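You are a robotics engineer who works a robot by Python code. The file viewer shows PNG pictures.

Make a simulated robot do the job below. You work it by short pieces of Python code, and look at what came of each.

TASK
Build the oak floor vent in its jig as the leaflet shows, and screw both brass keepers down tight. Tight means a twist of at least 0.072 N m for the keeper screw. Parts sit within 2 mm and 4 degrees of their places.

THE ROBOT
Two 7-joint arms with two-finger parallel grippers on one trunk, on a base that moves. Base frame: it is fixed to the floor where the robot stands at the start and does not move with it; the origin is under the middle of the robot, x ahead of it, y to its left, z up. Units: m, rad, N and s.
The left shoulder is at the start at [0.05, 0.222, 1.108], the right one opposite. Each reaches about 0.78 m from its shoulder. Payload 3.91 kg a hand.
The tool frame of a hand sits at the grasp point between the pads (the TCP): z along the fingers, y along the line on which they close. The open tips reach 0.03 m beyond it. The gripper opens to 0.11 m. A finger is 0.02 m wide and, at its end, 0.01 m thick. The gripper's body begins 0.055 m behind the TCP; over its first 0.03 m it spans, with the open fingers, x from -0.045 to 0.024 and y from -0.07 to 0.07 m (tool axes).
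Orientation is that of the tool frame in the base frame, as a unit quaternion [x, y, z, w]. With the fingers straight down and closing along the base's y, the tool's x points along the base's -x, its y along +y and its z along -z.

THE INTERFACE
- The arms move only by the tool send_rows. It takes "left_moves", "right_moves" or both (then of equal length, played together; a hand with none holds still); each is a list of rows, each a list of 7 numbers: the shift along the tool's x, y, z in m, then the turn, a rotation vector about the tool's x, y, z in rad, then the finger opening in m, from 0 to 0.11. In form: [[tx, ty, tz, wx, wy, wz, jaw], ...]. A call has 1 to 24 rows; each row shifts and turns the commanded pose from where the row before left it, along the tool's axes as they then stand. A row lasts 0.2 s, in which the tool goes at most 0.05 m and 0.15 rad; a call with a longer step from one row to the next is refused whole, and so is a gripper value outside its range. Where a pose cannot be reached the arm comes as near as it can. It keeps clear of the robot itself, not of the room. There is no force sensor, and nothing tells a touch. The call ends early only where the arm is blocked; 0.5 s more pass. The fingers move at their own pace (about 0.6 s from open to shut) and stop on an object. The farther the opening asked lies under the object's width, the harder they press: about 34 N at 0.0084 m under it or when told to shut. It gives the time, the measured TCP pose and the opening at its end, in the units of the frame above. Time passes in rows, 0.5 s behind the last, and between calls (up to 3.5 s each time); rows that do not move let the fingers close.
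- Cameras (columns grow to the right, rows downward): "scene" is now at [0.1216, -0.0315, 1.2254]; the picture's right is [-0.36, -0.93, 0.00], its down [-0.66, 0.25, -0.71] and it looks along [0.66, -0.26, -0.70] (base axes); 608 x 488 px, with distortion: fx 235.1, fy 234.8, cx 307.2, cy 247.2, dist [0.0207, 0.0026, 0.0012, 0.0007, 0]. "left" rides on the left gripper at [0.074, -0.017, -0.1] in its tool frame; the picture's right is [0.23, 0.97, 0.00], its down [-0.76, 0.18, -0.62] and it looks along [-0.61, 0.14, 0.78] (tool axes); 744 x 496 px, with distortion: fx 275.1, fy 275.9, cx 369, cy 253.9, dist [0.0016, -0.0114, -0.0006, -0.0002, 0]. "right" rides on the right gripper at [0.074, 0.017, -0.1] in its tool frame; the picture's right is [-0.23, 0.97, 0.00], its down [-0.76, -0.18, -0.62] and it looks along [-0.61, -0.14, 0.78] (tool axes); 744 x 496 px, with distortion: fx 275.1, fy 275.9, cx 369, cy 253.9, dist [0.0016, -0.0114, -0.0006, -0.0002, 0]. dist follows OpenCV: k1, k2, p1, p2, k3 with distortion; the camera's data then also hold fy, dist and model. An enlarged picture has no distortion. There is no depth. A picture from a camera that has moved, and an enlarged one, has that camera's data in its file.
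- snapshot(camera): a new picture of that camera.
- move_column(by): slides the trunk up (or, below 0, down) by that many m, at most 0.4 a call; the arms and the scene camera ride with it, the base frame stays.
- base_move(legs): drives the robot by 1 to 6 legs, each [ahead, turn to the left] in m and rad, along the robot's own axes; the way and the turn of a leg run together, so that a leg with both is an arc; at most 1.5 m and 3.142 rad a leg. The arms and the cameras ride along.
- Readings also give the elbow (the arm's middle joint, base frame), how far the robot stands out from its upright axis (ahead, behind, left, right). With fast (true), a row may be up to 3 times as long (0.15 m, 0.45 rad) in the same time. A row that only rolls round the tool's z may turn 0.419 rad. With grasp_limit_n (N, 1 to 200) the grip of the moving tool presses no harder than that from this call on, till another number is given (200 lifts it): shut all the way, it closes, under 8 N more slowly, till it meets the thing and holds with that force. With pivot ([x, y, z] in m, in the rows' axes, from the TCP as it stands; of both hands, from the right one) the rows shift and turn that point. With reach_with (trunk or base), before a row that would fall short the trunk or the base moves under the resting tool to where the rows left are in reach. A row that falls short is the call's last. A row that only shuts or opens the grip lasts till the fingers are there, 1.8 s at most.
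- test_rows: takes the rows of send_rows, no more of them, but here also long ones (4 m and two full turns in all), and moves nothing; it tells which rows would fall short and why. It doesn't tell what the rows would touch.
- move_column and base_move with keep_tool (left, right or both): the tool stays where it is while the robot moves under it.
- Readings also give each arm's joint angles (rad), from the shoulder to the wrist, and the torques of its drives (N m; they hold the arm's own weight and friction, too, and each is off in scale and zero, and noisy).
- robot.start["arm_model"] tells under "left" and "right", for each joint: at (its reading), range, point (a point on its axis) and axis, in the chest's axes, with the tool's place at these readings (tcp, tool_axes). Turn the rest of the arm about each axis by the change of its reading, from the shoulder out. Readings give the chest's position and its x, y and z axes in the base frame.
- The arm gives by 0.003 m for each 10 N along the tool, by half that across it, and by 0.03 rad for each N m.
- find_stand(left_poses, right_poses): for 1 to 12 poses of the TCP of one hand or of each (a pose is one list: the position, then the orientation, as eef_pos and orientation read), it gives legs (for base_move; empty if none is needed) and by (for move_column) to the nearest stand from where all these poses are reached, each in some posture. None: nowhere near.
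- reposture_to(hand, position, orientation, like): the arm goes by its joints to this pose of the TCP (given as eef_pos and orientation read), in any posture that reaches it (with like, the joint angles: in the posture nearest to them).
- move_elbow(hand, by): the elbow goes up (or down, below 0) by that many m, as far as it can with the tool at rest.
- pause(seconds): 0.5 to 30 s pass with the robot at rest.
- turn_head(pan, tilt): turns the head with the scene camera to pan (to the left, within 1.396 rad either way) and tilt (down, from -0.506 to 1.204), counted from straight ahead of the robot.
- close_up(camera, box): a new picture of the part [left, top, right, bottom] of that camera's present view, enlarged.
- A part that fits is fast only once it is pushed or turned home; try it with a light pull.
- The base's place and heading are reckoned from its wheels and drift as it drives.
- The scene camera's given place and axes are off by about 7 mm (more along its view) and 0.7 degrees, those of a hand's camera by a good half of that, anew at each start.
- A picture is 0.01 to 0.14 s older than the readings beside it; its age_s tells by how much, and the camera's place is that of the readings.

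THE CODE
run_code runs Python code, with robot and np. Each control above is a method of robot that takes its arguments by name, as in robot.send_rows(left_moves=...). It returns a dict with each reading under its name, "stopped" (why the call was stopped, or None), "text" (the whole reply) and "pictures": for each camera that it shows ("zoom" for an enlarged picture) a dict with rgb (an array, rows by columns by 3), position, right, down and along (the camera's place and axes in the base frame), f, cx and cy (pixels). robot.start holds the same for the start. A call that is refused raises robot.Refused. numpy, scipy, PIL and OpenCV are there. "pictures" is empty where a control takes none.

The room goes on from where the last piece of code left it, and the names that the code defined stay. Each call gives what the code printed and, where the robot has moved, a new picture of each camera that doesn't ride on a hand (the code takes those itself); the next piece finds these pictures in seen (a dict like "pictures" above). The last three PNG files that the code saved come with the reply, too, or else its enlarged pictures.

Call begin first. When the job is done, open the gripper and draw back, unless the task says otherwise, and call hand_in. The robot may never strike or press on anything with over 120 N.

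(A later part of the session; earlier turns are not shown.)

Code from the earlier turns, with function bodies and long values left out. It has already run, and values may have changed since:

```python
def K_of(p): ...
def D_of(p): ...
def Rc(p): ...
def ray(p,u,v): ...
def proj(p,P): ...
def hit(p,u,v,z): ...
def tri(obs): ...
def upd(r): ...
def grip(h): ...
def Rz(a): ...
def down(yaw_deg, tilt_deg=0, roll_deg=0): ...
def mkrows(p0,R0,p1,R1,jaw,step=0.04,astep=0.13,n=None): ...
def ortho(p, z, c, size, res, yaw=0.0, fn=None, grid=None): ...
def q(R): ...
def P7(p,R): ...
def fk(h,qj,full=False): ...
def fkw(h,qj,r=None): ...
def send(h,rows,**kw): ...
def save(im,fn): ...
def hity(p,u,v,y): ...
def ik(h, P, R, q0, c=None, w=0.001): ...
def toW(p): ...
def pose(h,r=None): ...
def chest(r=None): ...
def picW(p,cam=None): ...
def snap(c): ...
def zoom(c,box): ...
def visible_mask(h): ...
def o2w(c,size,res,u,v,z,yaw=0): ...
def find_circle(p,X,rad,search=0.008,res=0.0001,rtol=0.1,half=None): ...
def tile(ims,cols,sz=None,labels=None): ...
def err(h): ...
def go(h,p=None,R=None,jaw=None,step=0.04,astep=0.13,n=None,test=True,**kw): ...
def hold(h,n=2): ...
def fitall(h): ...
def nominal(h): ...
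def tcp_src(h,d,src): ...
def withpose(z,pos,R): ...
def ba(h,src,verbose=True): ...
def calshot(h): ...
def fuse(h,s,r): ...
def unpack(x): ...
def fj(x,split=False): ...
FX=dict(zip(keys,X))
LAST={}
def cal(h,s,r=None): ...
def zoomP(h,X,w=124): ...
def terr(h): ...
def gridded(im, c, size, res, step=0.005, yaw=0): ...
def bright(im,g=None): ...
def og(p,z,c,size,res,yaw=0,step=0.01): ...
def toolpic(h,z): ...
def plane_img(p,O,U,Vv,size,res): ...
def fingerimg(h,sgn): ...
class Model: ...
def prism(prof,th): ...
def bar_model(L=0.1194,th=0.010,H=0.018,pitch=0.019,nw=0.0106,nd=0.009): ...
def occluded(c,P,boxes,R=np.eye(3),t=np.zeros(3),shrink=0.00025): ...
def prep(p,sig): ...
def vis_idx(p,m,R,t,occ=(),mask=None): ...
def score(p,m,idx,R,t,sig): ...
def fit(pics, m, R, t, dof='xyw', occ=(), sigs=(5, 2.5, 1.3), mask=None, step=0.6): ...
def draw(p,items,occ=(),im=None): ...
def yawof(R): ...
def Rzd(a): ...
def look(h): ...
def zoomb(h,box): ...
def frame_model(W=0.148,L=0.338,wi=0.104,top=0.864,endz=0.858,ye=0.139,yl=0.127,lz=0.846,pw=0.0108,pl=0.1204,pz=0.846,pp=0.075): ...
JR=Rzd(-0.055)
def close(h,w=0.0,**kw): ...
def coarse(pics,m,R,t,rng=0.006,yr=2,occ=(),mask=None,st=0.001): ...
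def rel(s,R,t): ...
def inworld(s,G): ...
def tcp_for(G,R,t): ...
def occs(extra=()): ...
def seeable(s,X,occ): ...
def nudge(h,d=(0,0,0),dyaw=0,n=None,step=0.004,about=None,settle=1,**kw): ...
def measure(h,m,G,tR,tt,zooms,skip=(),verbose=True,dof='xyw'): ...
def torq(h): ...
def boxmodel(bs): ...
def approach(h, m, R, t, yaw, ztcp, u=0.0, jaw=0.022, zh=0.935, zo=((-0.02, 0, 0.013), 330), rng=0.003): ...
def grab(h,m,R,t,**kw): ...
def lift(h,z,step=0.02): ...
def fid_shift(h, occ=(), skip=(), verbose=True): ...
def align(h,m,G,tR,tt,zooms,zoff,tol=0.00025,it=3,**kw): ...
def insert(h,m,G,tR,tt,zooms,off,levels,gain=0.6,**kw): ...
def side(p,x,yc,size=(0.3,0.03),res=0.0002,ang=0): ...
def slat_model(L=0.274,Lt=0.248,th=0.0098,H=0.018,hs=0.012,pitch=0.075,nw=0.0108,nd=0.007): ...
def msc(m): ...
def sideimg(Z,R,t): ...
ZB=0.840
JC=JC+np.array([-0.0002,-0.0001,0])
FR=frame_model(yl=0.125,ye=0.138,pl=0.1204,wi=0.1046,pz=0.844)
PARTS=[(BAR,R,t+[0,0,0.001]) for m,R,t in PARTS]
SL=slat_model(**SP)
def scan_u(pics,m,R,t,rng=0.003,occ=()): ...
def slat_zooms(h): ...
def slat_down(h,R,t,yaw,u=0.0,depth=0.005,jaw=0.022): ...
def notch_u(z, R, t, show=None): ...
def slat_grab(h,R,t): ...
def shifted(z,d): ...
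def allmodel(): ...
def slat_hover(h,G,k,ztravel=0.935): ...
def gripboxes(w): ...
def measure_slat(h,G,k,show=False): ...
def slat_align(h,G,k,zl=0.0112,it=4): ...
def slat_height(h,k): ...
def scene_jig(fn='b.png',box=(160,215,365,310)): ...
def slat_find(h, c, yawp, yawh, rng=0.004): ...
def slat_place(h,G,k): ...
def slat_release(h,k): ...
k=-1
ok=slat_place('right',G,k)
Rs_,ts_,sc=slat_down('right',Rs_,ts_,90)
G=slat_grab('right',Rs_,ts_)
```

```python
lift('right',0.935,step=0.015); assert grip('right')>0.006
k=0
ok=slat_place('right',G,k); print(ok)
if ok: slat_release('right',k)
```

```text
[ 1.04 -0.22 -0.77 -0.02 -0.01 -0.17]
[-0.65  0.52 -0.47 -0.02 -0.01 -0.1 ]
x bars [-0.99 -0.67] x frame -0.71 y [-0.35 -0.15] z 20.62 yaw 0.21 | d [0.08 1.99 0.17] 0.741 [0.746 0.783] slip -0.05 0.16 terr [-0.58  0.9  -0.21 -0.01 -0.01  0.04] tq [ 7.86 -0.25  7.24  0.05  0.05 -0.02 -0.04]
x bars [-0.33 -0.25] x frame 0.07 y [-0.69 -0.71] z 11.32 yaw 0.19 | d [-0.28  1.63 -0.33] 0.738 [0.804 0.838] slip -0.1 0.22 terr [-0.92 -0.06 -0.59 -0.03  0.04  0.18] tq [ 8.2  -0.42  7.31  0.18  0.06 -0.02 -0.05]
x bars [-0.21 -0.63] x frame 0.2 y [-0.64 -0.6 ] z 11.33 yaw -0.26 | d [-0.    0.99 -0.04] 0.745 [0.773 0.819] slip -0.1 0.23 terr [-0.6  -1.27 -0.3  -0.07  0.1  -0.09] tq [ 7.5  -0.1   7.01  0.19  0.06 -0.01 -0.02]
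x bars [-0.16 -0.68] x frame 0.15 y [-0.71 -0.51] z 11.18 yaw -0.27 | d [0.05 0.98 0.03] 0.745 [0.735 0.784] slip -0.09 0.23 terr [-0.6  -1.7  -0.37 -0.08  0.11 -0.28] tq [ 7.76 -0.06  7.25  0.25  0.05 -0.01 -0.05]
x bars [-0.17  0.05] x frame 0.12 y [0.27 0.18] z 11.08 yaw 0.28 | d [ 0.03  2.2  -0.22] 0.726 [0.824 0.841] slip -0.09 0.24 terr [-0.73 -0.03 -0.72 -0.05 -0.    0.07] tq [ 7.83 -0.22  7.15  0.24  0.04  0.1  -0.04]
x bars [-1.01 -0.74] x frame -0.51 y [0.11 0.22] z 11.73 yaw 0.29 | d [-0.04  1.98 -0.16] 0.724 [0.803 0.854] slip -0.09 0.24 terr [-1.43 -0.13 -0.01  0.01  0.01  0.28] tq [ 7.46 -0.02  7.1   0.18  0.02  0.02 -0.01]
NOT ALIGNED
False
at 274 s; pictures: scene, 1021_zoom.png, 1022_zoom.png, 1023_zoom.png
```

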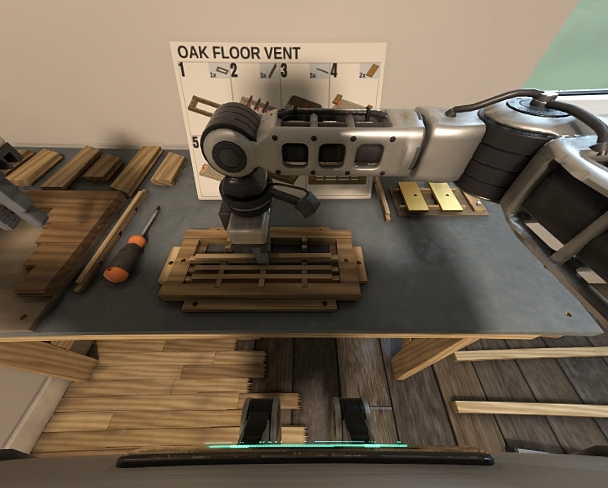

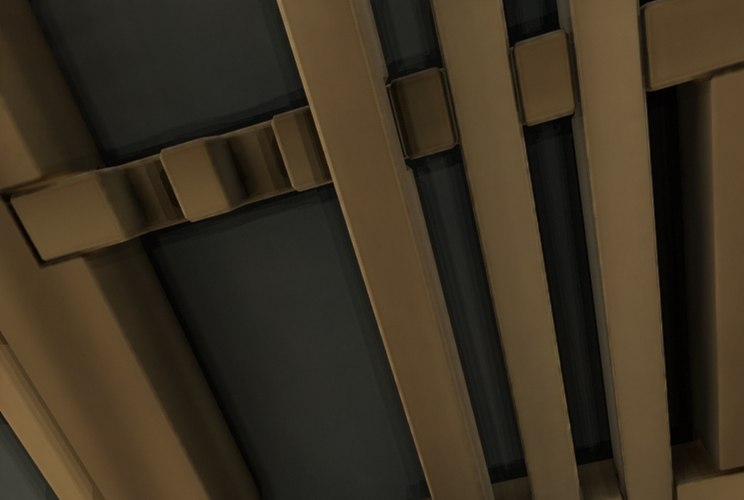

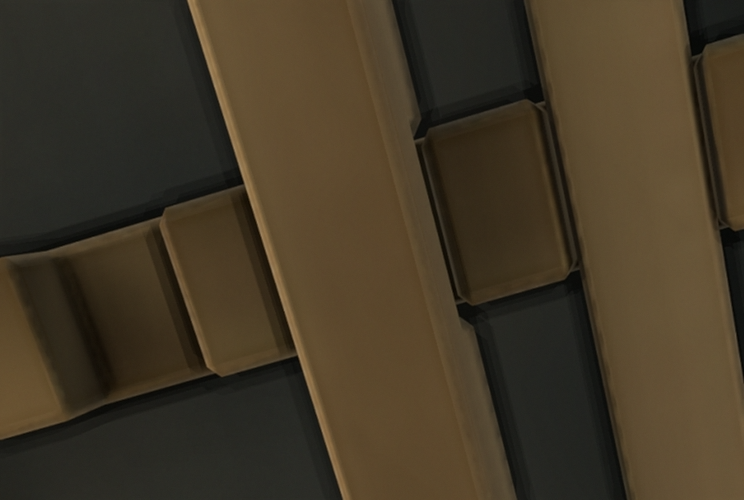

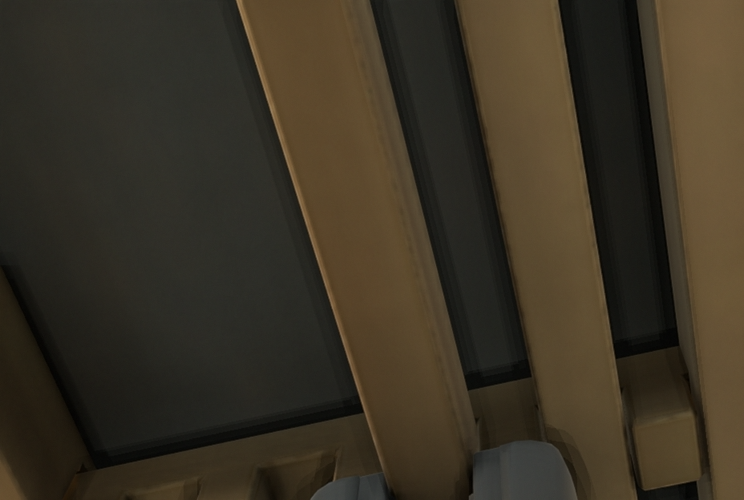

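```python
def shift_frame(d):
    global JC,PARTS
    d=np.array(d,float); JC=JC+d; PARTS=[(m,R,t+d) for m,R,t in PARTS]
    for k_ in ('insL','insR'): FX[k_]=FX[k_]+d
shift_frame([0,0.0012,0])
def measure_slat(h,G,k,show=False):
    s=look(h); Rp,tp=inworld(s,G); oc=occs([(FR,JR,JC),(SL,Rp,tp)])
    zb=[zoomP(h,JC+[0.019*k*0.4,yb,0.862],w) for yb,w in ((0,240),(-0.07,290))]
    m=allmodel(); c0=JC+[0.019*k,0,0.86]; m.P=m.P-c0
    Rw,d,sc=fit(zb,m,np.eye(3),c0,'xyzw',occ=oc,sigs=(3,1.3)); d=d-c0
    zs=slat_zooms(h); Rq,tq,sc2=fit(zs,SL,Rp,tp,'xw',sigs=(2.5,1.3),occ=occs([(FR,JR,JC)]))
    rows=[]
    for (m,R,t),z in zip(PARTS[1:3],zb):
        Rb_,tb_,scb=fit([z],m,Rw@R,c0+Rw@(t-c0)+d,'xy',occ=oc,sigs=(2.5,1.3))
        n=tb_+Rb_@[0.019*k,0,0]; yb=round((t[1]-JC[1])/0.075)*0.075
        c=tq+Rq@[yb*np.sign(Rq[1,0]),0,0]; rows.append(np.r_[(c-n)[:2],scb[0],scb[1]])
    rows=np.array(rows); zoff=tq[2]-d[2]-0.846
    dy=(yawof(Rq)-yawof(JR)-yawof(Rw))%180-90
    xf=tq[0]-d[0]-(JC[0]+0.019*k)
    off=np.array([(rows[0,0]+rows[1,0]+2*xf)/4,rows[:,1]@[0.35,0.65],zoff])
    print('x bars',np.round(rows[:,0]*1000,2),'x frame',round(xf*1000,2),'y',np.round(rows[:,1]*1000,2),'z',round(zoff*1000,2),'yaw',round(dy,2),'| d',np.round(d*1000,2),round(yawof(Rw),2),sc[0],rows[:,2],'slip',round((tq-tp)[0]*1000,2),round(yawof(Rq@Rp.T),2),'tq',torq(h))
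    if show: save(np.vstack([draw(z,[(SL,Rq,tq,(255,0,0))],im=draw(z,[(m,R,t+d,(0,255,0)) for m,R,t in PARTS],occ=[(bx,R,t+d) for bx,R,t in oc[:-1]]+oc[-1:])) for z in zb]),'a.png')
    return off,dy,(Rq,tq)
def slat_align(h,G,k,zl=0.0112,it=5):
    for i in range(it):
        off,dy,pq=measure_slat(h,G,k)
        if np.abs(off[:2]).max()<0.00036 and abs(off[2]-zl)<0.0012 and abs(dy)<0.33: break
        g=0.7
        if i<it-1: nudge(h,(-g*off[0],-g*off[1],(zl-off[2]) if abs(zl-off[2])>0.0009 else 0),dyaw=-dy*0.5 if abs(dy)>0.2 else 0,about=pq[1],step=0.003)
    return off,dy,pq
def slat_finish(h,G,k):
    off,dy,pq=slat_align(h,G,k,it=6)
    if np.abs(off[:2]).max()>0.0004: print('NOT ALIGNED'); return False
    zt=0.018-(G[1][2]-0.03)+0.0005
    nudge(h,(-0.5*off[0],-0.5*off[1],zt-off[2]),step=0.0015)
    off,dy,pq=measure_slat(h,G,k,True)
    return off[2]<0.0068
def slat_place(h,G,k):
    RS,tS=slat_hover(h,G,k)
    off,dy,pq=measure_slat(h,G,k)
    nudge(h,(-off[0],-off[1],0.0112-off[2]),dyaw=-dy*0.7 if abs(dy)>0.15 else 0,about=pq[1],step=0.003)
    return slat_finish(h,G,k)
ok=slat_finish('right',G,k); print(ok)
if ok: slat_release('right',k)
```

```text
x bars [-0.92 -0.69] x frame -0.52 y [0.1 0.4] z 11.51 yaw 0.24 | d [-0.02  0.5   0.06] 0.05 0.741 [0.737 0.788] slip -0.09 0.24 tq [ 7.46 -0.02  7.1   0.18  0.02  0.02 -0.01]
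x bars [ 0.17 -0.24] x frame 0.5 y [0.06 0.33] z 12.25 yaw -0.31 | d [-0.24  0.23  0.04] 0.05 0.776 [0.743 0.779] slip -0.08 0.25 tq [ 8.08 -0.33  7.12  0.2   0.03  0.01 -0.01]
x bars [ 0.12 -0.28] x frame 0.46 y [0.07 0.11] z 5.07 yaw -0.18 | d [ 0.43  0.86 -0.56] 0.07 0.728 [0.811 0.827] slip -0.1 0.36 tq [ 7.39  0.    7.05  0.22  0.09  0.27 -0.02]
True
0.0156
at 278 s; pictures: scene, a.png, c.png, b.png
```

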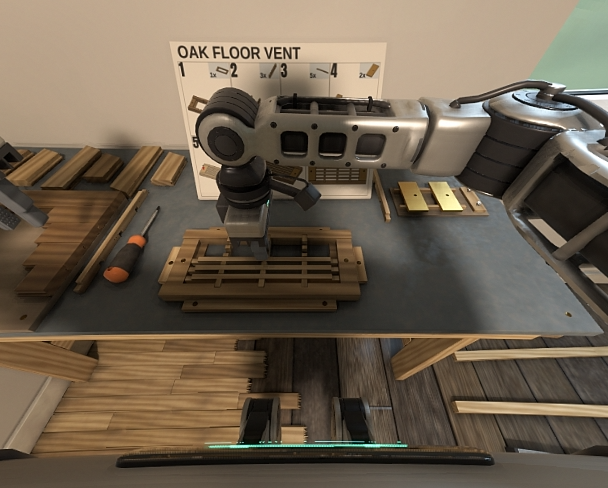

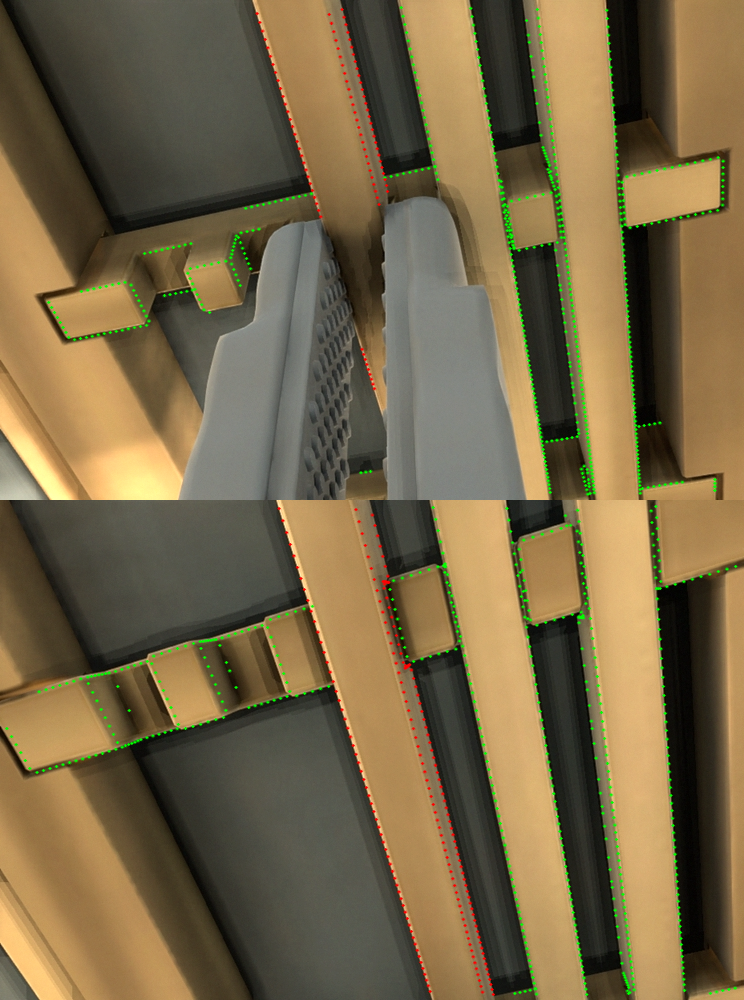

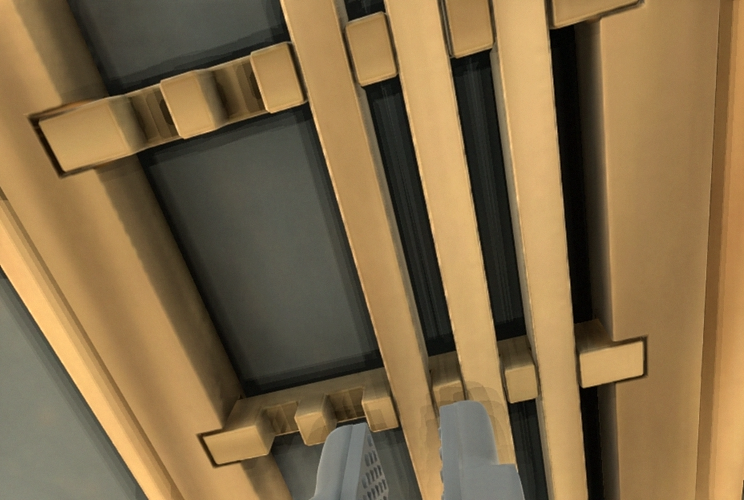

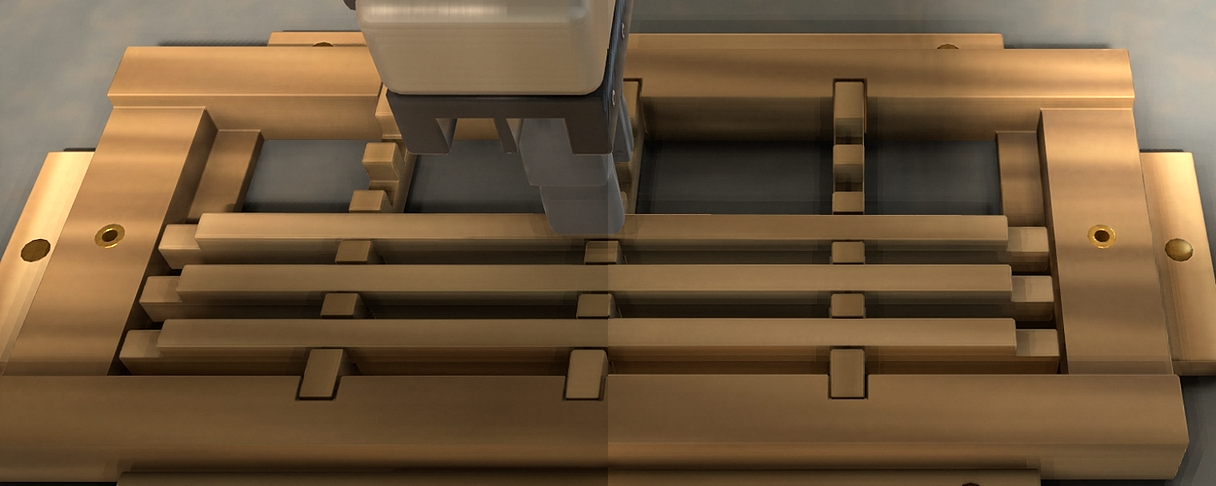

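```python
lift('right',0.96)
print(go('right',(0.49,-0.20,0.97),down(0,-15),jaw=0.05)); hold('right'); sc1=look('right'); save(sc1,'a.png')
Zc=[zoomP('right',(0.52,-0.18,0.85),220),zoomP('right',(0.65,-0.18,0.85),220)]
save(og(sc1,0.858,(0.60,-0.25),(0.36,0.34),0.0005,step=0.02),'b.png')
```

```text
[ 0.02  0.92 -1.2   0.23 -0.31 -0.07]
at 283 s; pictures: scene, a.png, b.png
```

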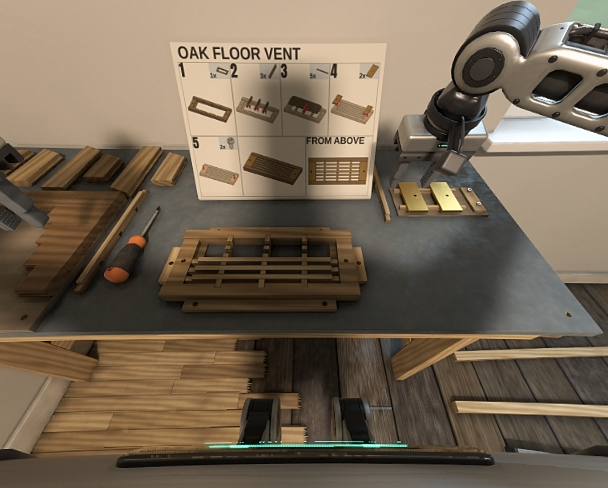

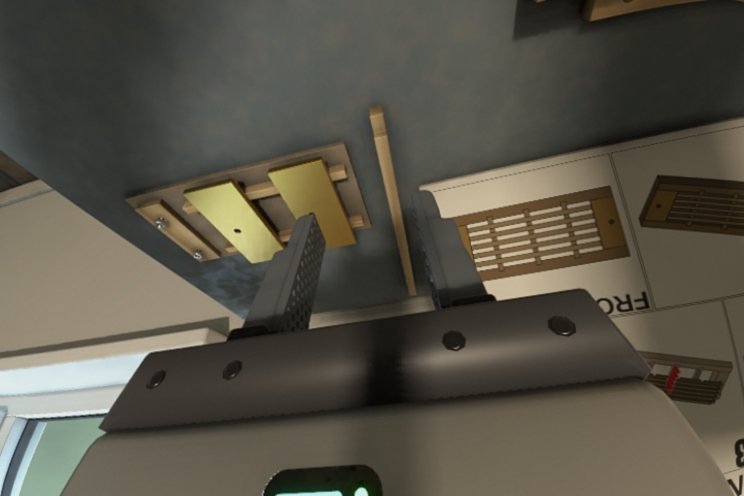

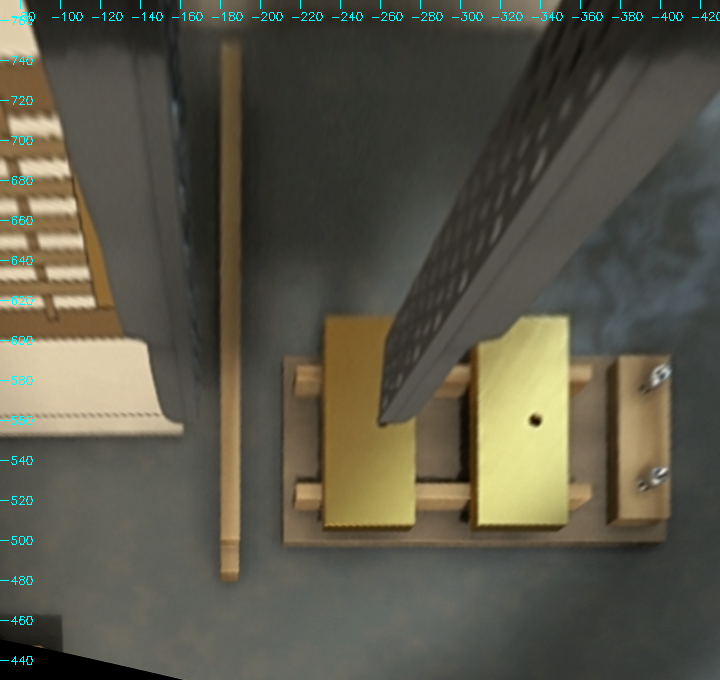

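```python
R,t=coarse(Zc,SL,Rzd(0),(0.6255,-0.185,ZB),rng=0.004,yr=1); R,t,sc=fit(Zc,SL,R,t,'xyw'); print(t,yawof(R),sc)
c=t+R@[-0.105,0,0]
print(go('right',(c[0]-0.01,c[1],0.93),down(yawof(R)),jaw=0.02))
print(go('right',(c[0],c[1],0.90),step=0.015)); print(go('right',(c[0],c[1],0.877),step=0.01)); hold('right')
s=look('right'); z=zoomP('right',c+[-0.012,0,0.015],240); R,t,sc=fit([z],SL,R,t,'xyw'); print(t,yawof(R),sc,rel(s,R,t)[1],terr('right'))
save(draw(z,[(SL,R,t,(255,0,0))]),'a.png'); save(s,'b.png'); Rs_,ts_=R,t
```

```text
[ 0.6255 -0.1848  0.84  ] -0.014984245189439305 (np.float64(0.804), 975)
[-0.17  0.93 -1.    0.29  0.39  0.07]
[-0.16 -0.27 -1.3   0.21  0.15  0.07]
[-0.32 -0.11 -0.2   0.21  0.15  0.07]
[ 0.6258 -0.1843  0.84  ] -0.025874663935224595 (np.float64(0.705), 200) [-0.1059  0.      0.0356] [-0.54  0.2  -1.22  0.2   0.09  0.04]
at 286 s; pictures: scene, a.png, b.png
```

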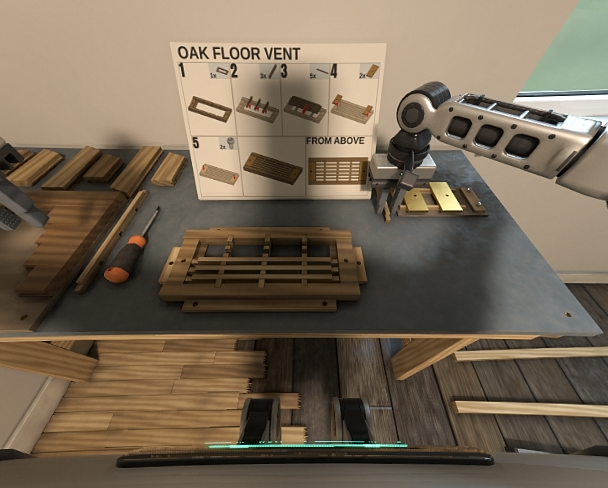

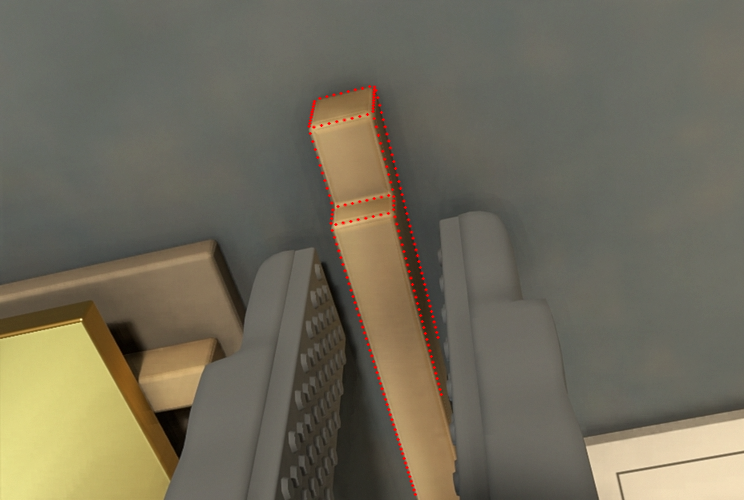

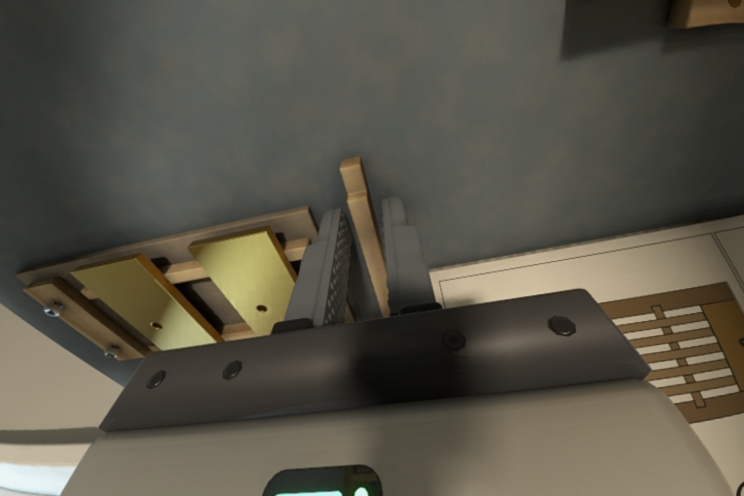

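```python
print(close('right')); s=look('right'); z=zoomP('right',c+[-0.012,0,0.015],240); R,t,sc=fit([z],SL,Rs_,ts_,'xyw'); G=rel(s,R,t); print(G[1],sc)
nudge('right',(-0.005,0,0.015),step=0.008)
print(go('right',(0.39,-0.19,0.95),step=0.025)); hold('right')
s=look('right'); Rp,tp=inworld(s,G); P=s['tcp'][0]; z=zoomP('right',P+[-0.012,0,-0.02],240); save(draw(z,[(SL,Rp,tp,(255,0,0))]),'a.png'); print(grip('right'))
```

```text
0.0094
[-0.1059  0.0003  0.0357] (np.float64(0.682), 122)
[-0.48 -0.6   0.9   0.21  0.15  0.07]
0.0094
at 290 s; pictures: scene, a.png
```

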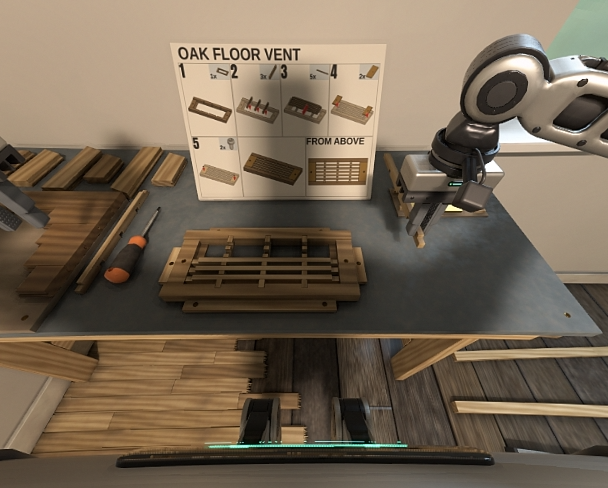

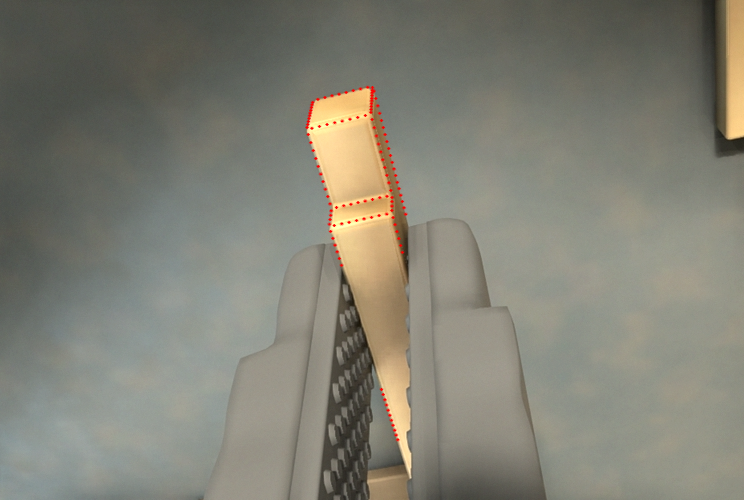

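```python
print(go('right',(0.39,-0.19,0.95),down(-90),astep=0.1))
print(go('right',(0.39,-0.19,0.885),step=0.02)); hold('right'); s=look('right'); Rp,tp=inworld(s,G); print(tp)
nudge('right',(0,0,ZB-0.0003-tp[2]),step=0.002); s=look('right'); Rp,tp=inworld(s,G); print(tp,terr('right'))
print(close('right',0.022)); lift('right',0.95)
Rs_,ts_,sc=slat_find('right',tp[:2],90,90); assert sc>0.5
Rs_,ts_,sc=slat_down('right',Rs_,ts_,90); assert sc>0.45
G=slat_grab('right',Rs_,ts_)
```

```text
[-0.1   0.56 -0.2   0.07  0.09 -0.06]
[-0.57 -0.63 -0.    0.16  0.02  0.04]
[ 0.3895 -0.2964  0.8488]
[ 0.3903 -0.2962  0.8402] [-0.15 -0.31  0.27  0.12  0.06  0.09]
0.0226
found [ 0.3897 -0.2956  0.84  ] 90.18 (np.float64(0.786), 497) -0.00020000000000004736 22.41271218004499
down [ 0.3901 -0.2956  0.84  ] 90.14 (np.float64(0.721), 218) in tool [-0.29 -0.98 41.93] [-0.61 -0.53 -1.07  0.27 -0.05  0.05]
down [ 0.3899 -0.2952  0.84  ] 90.14 (np.float64(0.711), 219) in tool [-0.46  0.04 43.62] [-0.83 -0.31 -0.45  0.25 -0.09  0.01]
down [ 0.3899 -0.2953  0.84  ] 90.13 (np.float64(0.712), 220) in tool [-0.31 -0.   43.56] [-0.79 -0.23  0.1   0.26 -0.09  0.02]
grip 0.0088
moved [ 0.14 -0.01  0.  ] -0.02 (np.float64(0.716), 203)
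notch [ 0.07 11.03 -0.87]
t [ 0.3899 -0.2951  0.84  ] G [-0.33 -0.23 42.36] [-0.06  0.27  0.08]
at 311 s; pictures: scene, c.png, b.png, a.png
```

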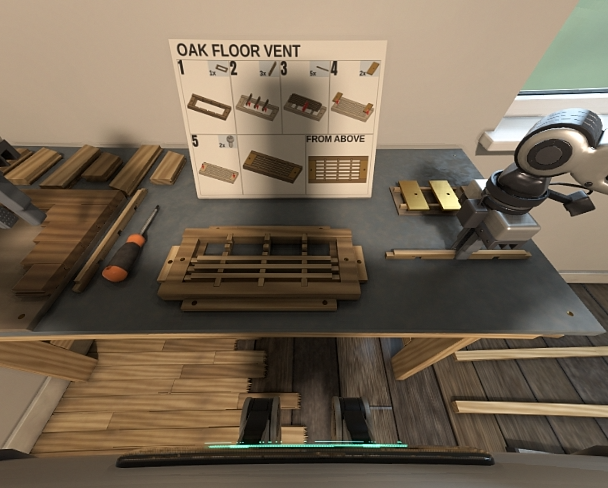

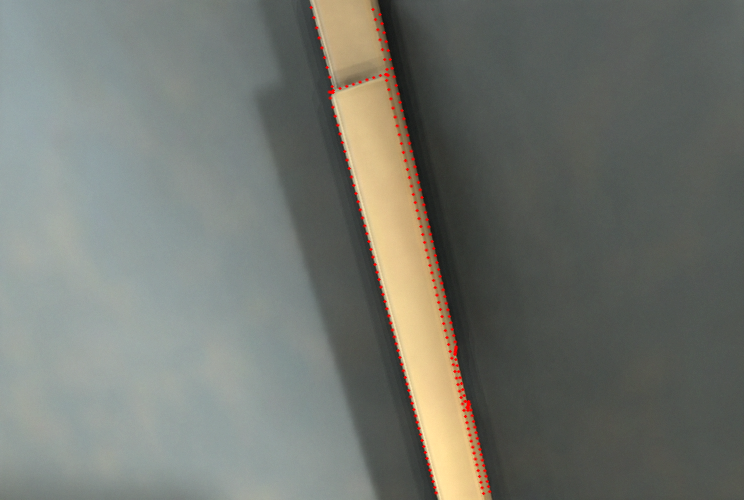

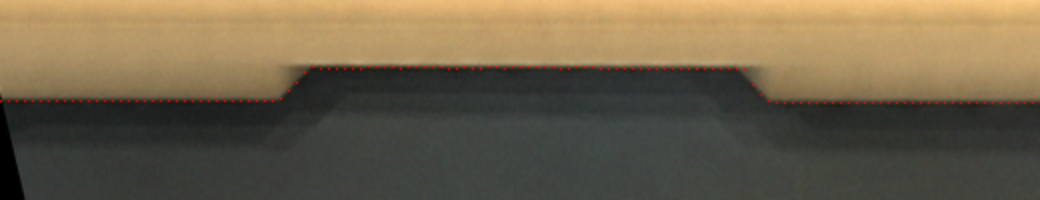

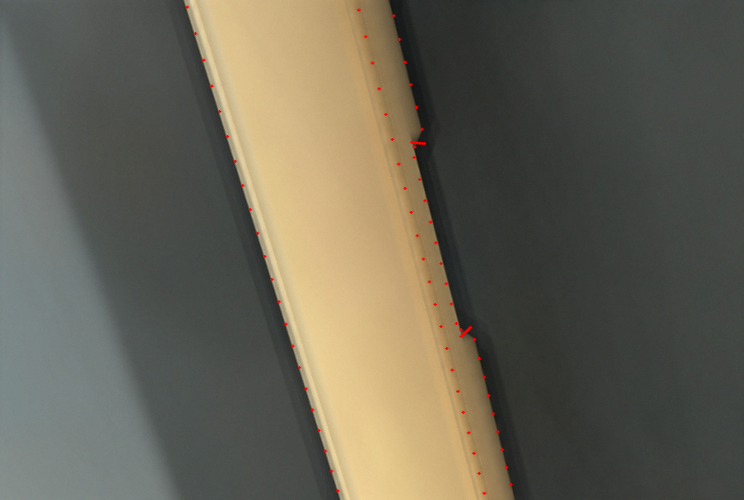

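```python
lift('right',0.935,step=0.015); assert grip('right')>0.006
k=1
ok=slat_place('right',G,k); print(ok)
if ok: slat_release('right',k)
```

```text
[-2.72  1.76  0.84 -0.02  0.01  0.17]
[-1.82  0.89  0.44 -0.02  0.01  0.17]
x bars [-2.2 -2.4] x frame -2.38 y [1.07 1.44] z 22.1 yaw 0.24 | d [ 0.49 -0.34 -0.71] 0.08 0.747 [0.702 0.816] slip -0.11 0.12 tq [ 8.2  -0.33  7.06  0.42  0.04 -0.02 -0.03]
x bars [0.29 0.5 ] x frame 0.39 y [0.04 0.24] z 10.59 yaw 0.24 | d [ 0.77  0.54 -0.57] 0.04 0.752 [0.836 0.799] slip -0.15 0.13 tq [ 7.8  -0.21  7.06  0.3   0.04 -0.01 -0.04]
x bars [-0.23 -0.76] x frame 0.46 y [0.22 0.21] z 10.59 yaw -0.23 | d [ 0.51  0.6  -1.2 ] 0.01 0.757 [0.641 0.806] slip -0.15 0.13 tq [ 7.82 -0.42  7.05  0.49  0.04  0.01 -0.03]
x bars [-0.58 -0.18] x frame 0.44 y [0.05 0.06] z 6.81 yaw -0.29 | d [ 0.61  0.23 -1.05] 0.06 0.756 [0.845 0.808] slip 0.04 0.11 tq [ 8.19 -0.38  7.09  0.64  0.05  0.04 -0.03]
False
at 320 s; pictures: scene, a.png
```

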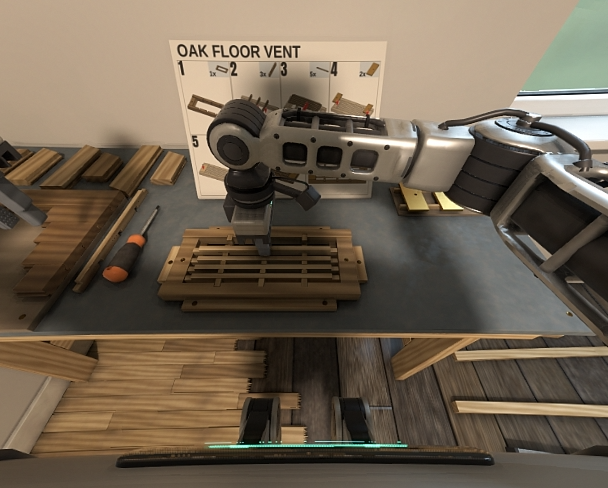

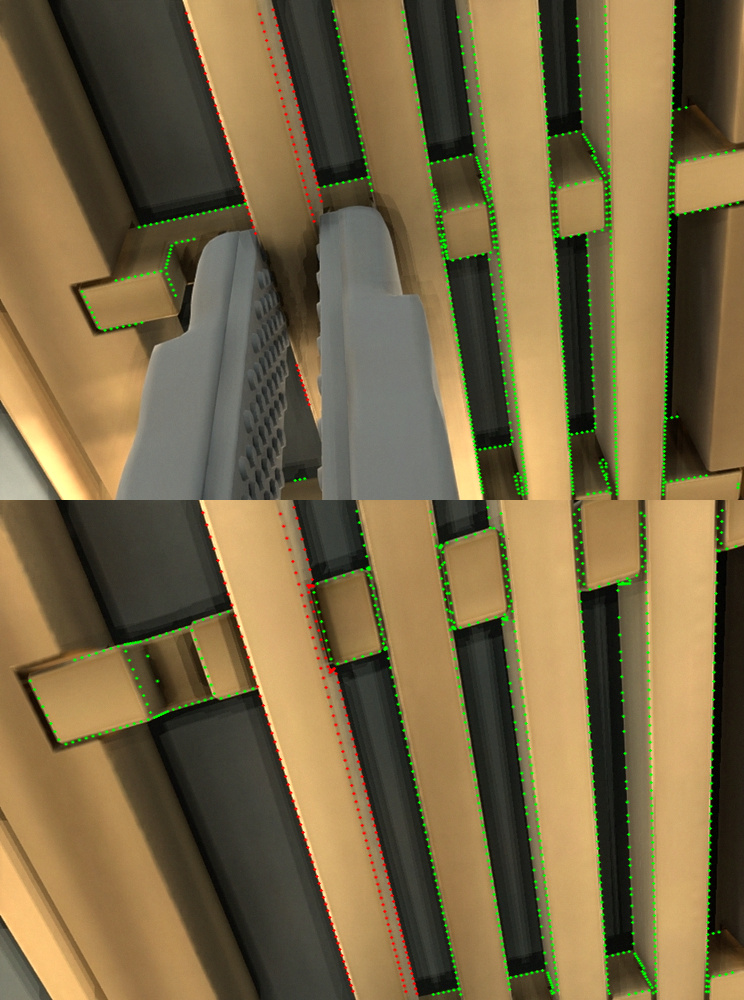

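```python
nudge('right',(0,0,-0.001)); off,dy,pq=measure_slat('right',G,k)
if off[2]<0.0068: slat_release('right',k)
```

```text
x bars [ 0.18 -0.3 ] x frame 0.47 y [0.07 0.06] z 6.11 yaw -0.42 | d [ 0.3   0.26 -0.6 ] 0.09 0.757 [0.86  0.795] slip 0.09 -0.04 tq [ 7.72 -0.18  6.7   0.48  0.04  0.06 -0.04]
0.0158
at 323 s; pictures: scene, c.png, b.png
```

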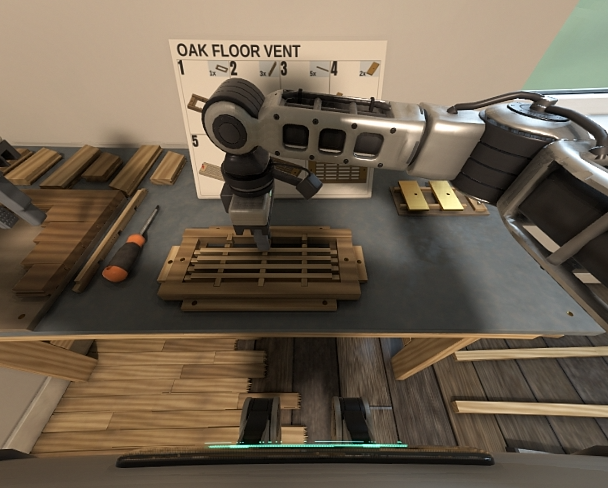

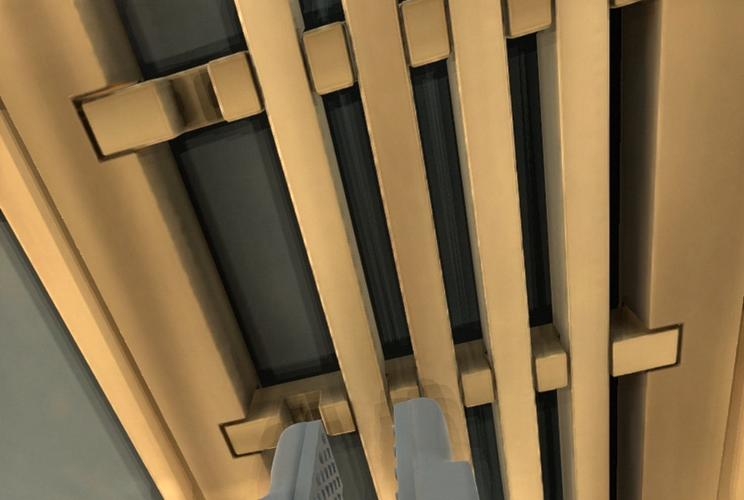

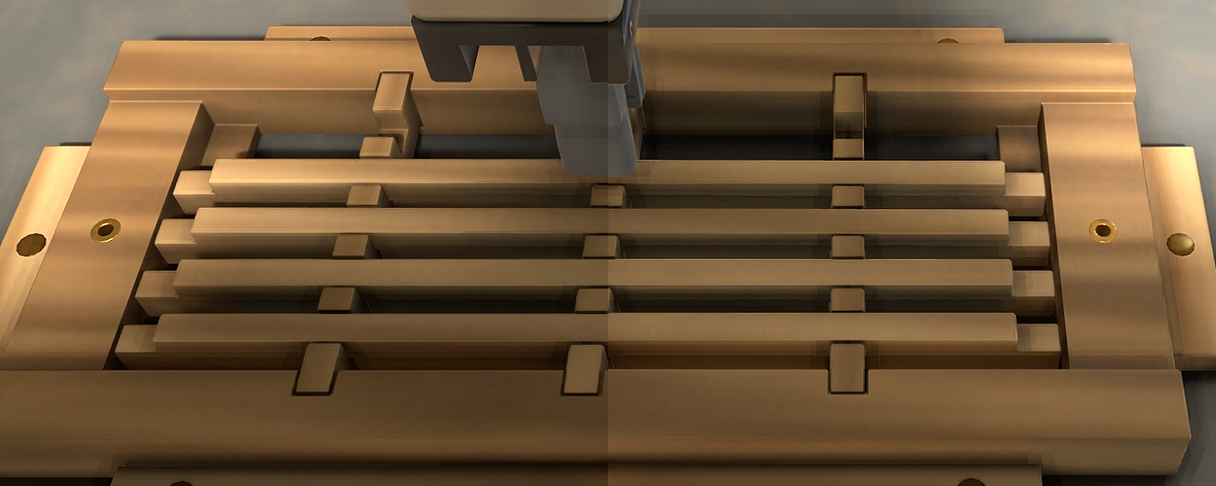

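```python
lift('right',0.97); print(go('right',(0.40,-0.33,1.0),down(0)))
Rs_,ts_,sc=slat_find('left',(0.45,0.395),2,2,rng=0.008)
s=LAST['left']; save(s,'a.png'); save(og(s,0.858,(0.45,0.38),(0.16,0.24),0.0003,step=0.02),'b.png')
```

```text
[-2.25 -0.21  1.7   0.6  -0.14  0.17]
found [0.4518 0.3972 0.84  ] -0.04 (np.float64(0.773), 506) 0.0012999999999999436 17.23620990569401
at 329 s; pictures: scene, c.png, a.png, b.png
```

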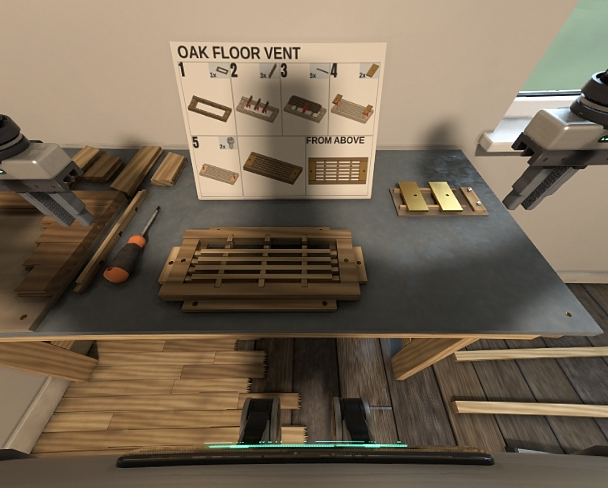

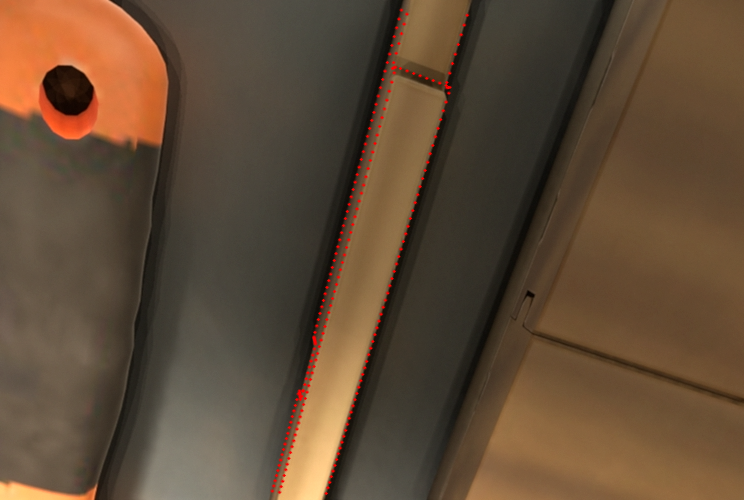

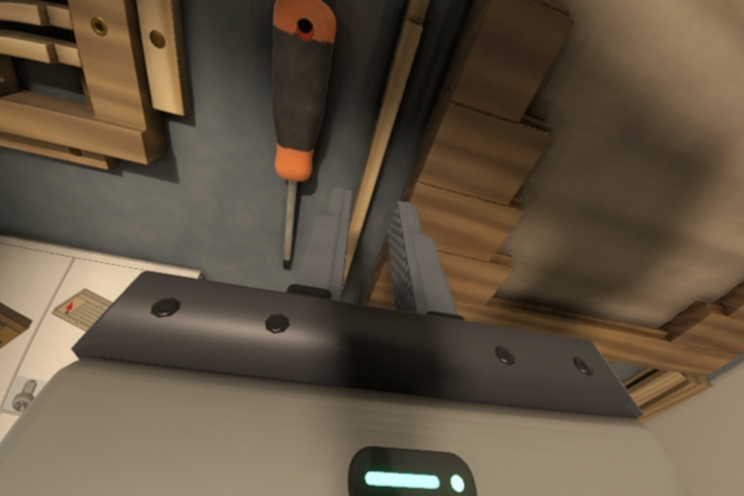

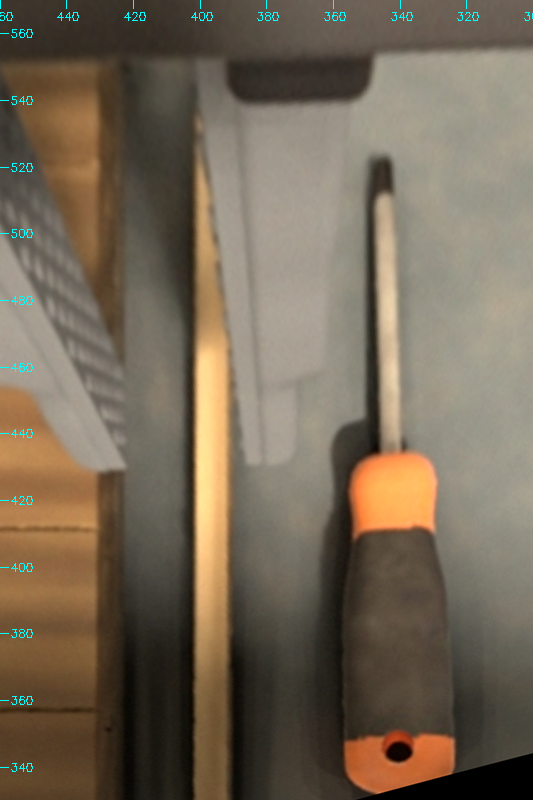

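```python
Rs_,ts_,sc=slat_down('left',Rs_,ts_+[0.0015,0,0],0,jaw=0.018); assert sc>0.45
G=slat_grab('left',Rs_,ts_)
```

```text
down [0.4528 0.3964 0.84  ] 0.13 (np.float64(0.702), 215) in tool [ 1.2  -0.34 42.73] [ 0.83 -0.36 -0.27 -0.03  0.19  0.05]
grip 0.0085
moved [0.1 0.3 0. ] -0.0 (np.float64(0.7), 203)
notch [ 1.28  8.23 -0.23]
NOTCH NOT FOUND
t [0.4529 0.3967 0.84  ] G [ 1.07 -0.14 42.67] [-0.03 -0.19 -0.12]
at 332 s; pictures: scene, b.png, a.png
```

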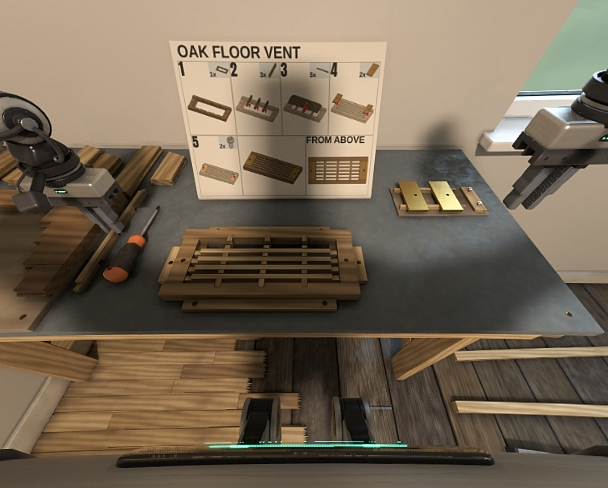

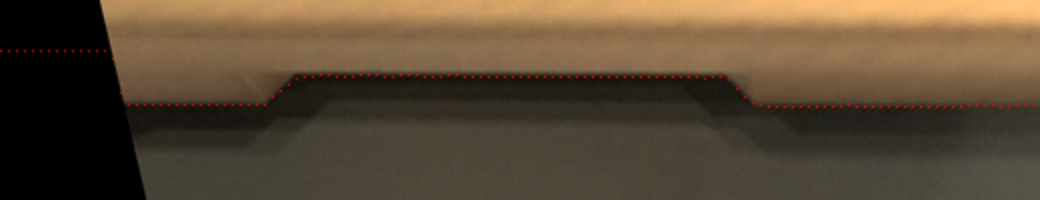

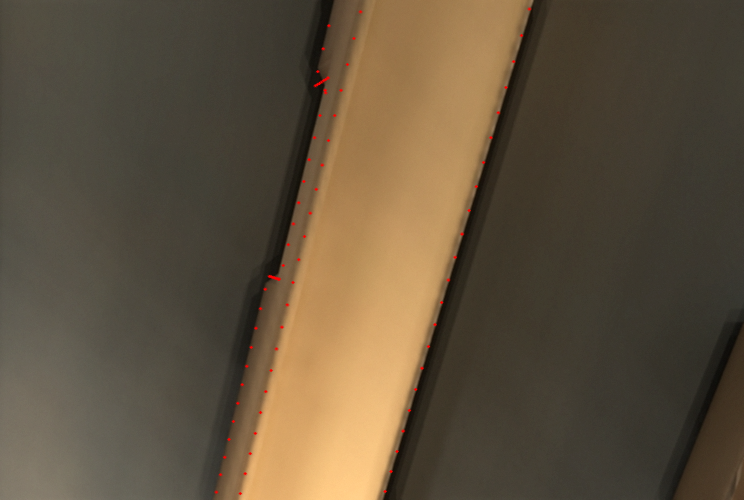

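```python
lift('left',0.945,step=0.015); assert grip('left')>0.006
print(go('left',(0.41,0.33,0.945),down(60)))
k=2
ok=slat_place('left',G,k); print(ok)
if ok: slat_release('left',k)
```

```text
[ 0.27 -1.9  -1.3   0.07 -0.09  0.  ]
[-0.03  0.92 -1.46  0.01  0.16 -0.29]
[-0.27 -0.31 -1.96  0.24  0.28 -0.36]
x bars [-1.05 -1.74] x frame 0.08 y [0.77 0.66] z 20.46 yaw -0.48 | d [ 0.17  0.31 -0.37] 0.0 0.712 [0.851 0.817] slip 0.24 -0.11 tq [ 7.84  0.34  5.12  1.08 -0.05 -0.27  0.18]
x bars [0.69 0.76] x frame 0.39 y [-0.67 -0.38] z 12.48 yaw 0.02 | d [-0.11  0.55 -0.28] -0.12 0.806 [0.816 0.727] slip 0.3 -0.21 tq [ 7.24 -0.64  4.86  0.39  0.04 -0.14  0.11]
x bars [ 0.88 -0.33] x frame 0.59 y [-0.01  0.29] z 11.54 yaw -0.1 | d [-0.49  0.96 -1.54] 0.02 0.813 [0.806 0.801] slip 0.24 -0.17 tq [ 7.45  0.6   5.24  0.71 -0.04 -0.18  0.12]
x bars [-1.13 -1.14] x frame -0.38 y [-0.13  0.13] z 11.19 yaw -0.05 | d [ 0.08 -0.67 -0.59] -0.0 0.746 [0.693 0.724] slip 0.23 -0.16 tq [ 7.12  0.54  5.56  0.48  0.11 -0.26  0.05]
x bars [ 0.2  -0.01] x frame 0.41 y [0.23 0.62] z 10.09 yaw 0.04 | d [-0.14 -0.41 -0.42] -0.12 0.806 [0.704 0.763] slip 0.24 -0.17 tq [ 7.96  0.25  5.43  0.85  0.05 -0.28  0.12]
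x bars [-0.08  0.13] x frame 0.55 y [-0.39 -0.  ] z 11.19 yaw 0.05 | d [ 0.01 -0.68 -0.19] -0.07 0.794 [0.68  0.711] slip 0.25 -0.16 tq [ 7.68 -0.86  4.91  0.53  0.04 -0.35  0.08]
x bars [-0.81 -0.93] x frame -0.34 y [-0.08  0.14] z 6.35 yaw 0.1 | d [ 0.05 -0.88 -0.17] -0.06 0.806 [0.673 0.69 ] slip 0.14 -0.03 tq [ 7.46 -0.9   5.06  0.48  0.08 -0.25  0.11]
True
0.0158
at 347 s; pictures: scene, a.png, c.png, b.png
```

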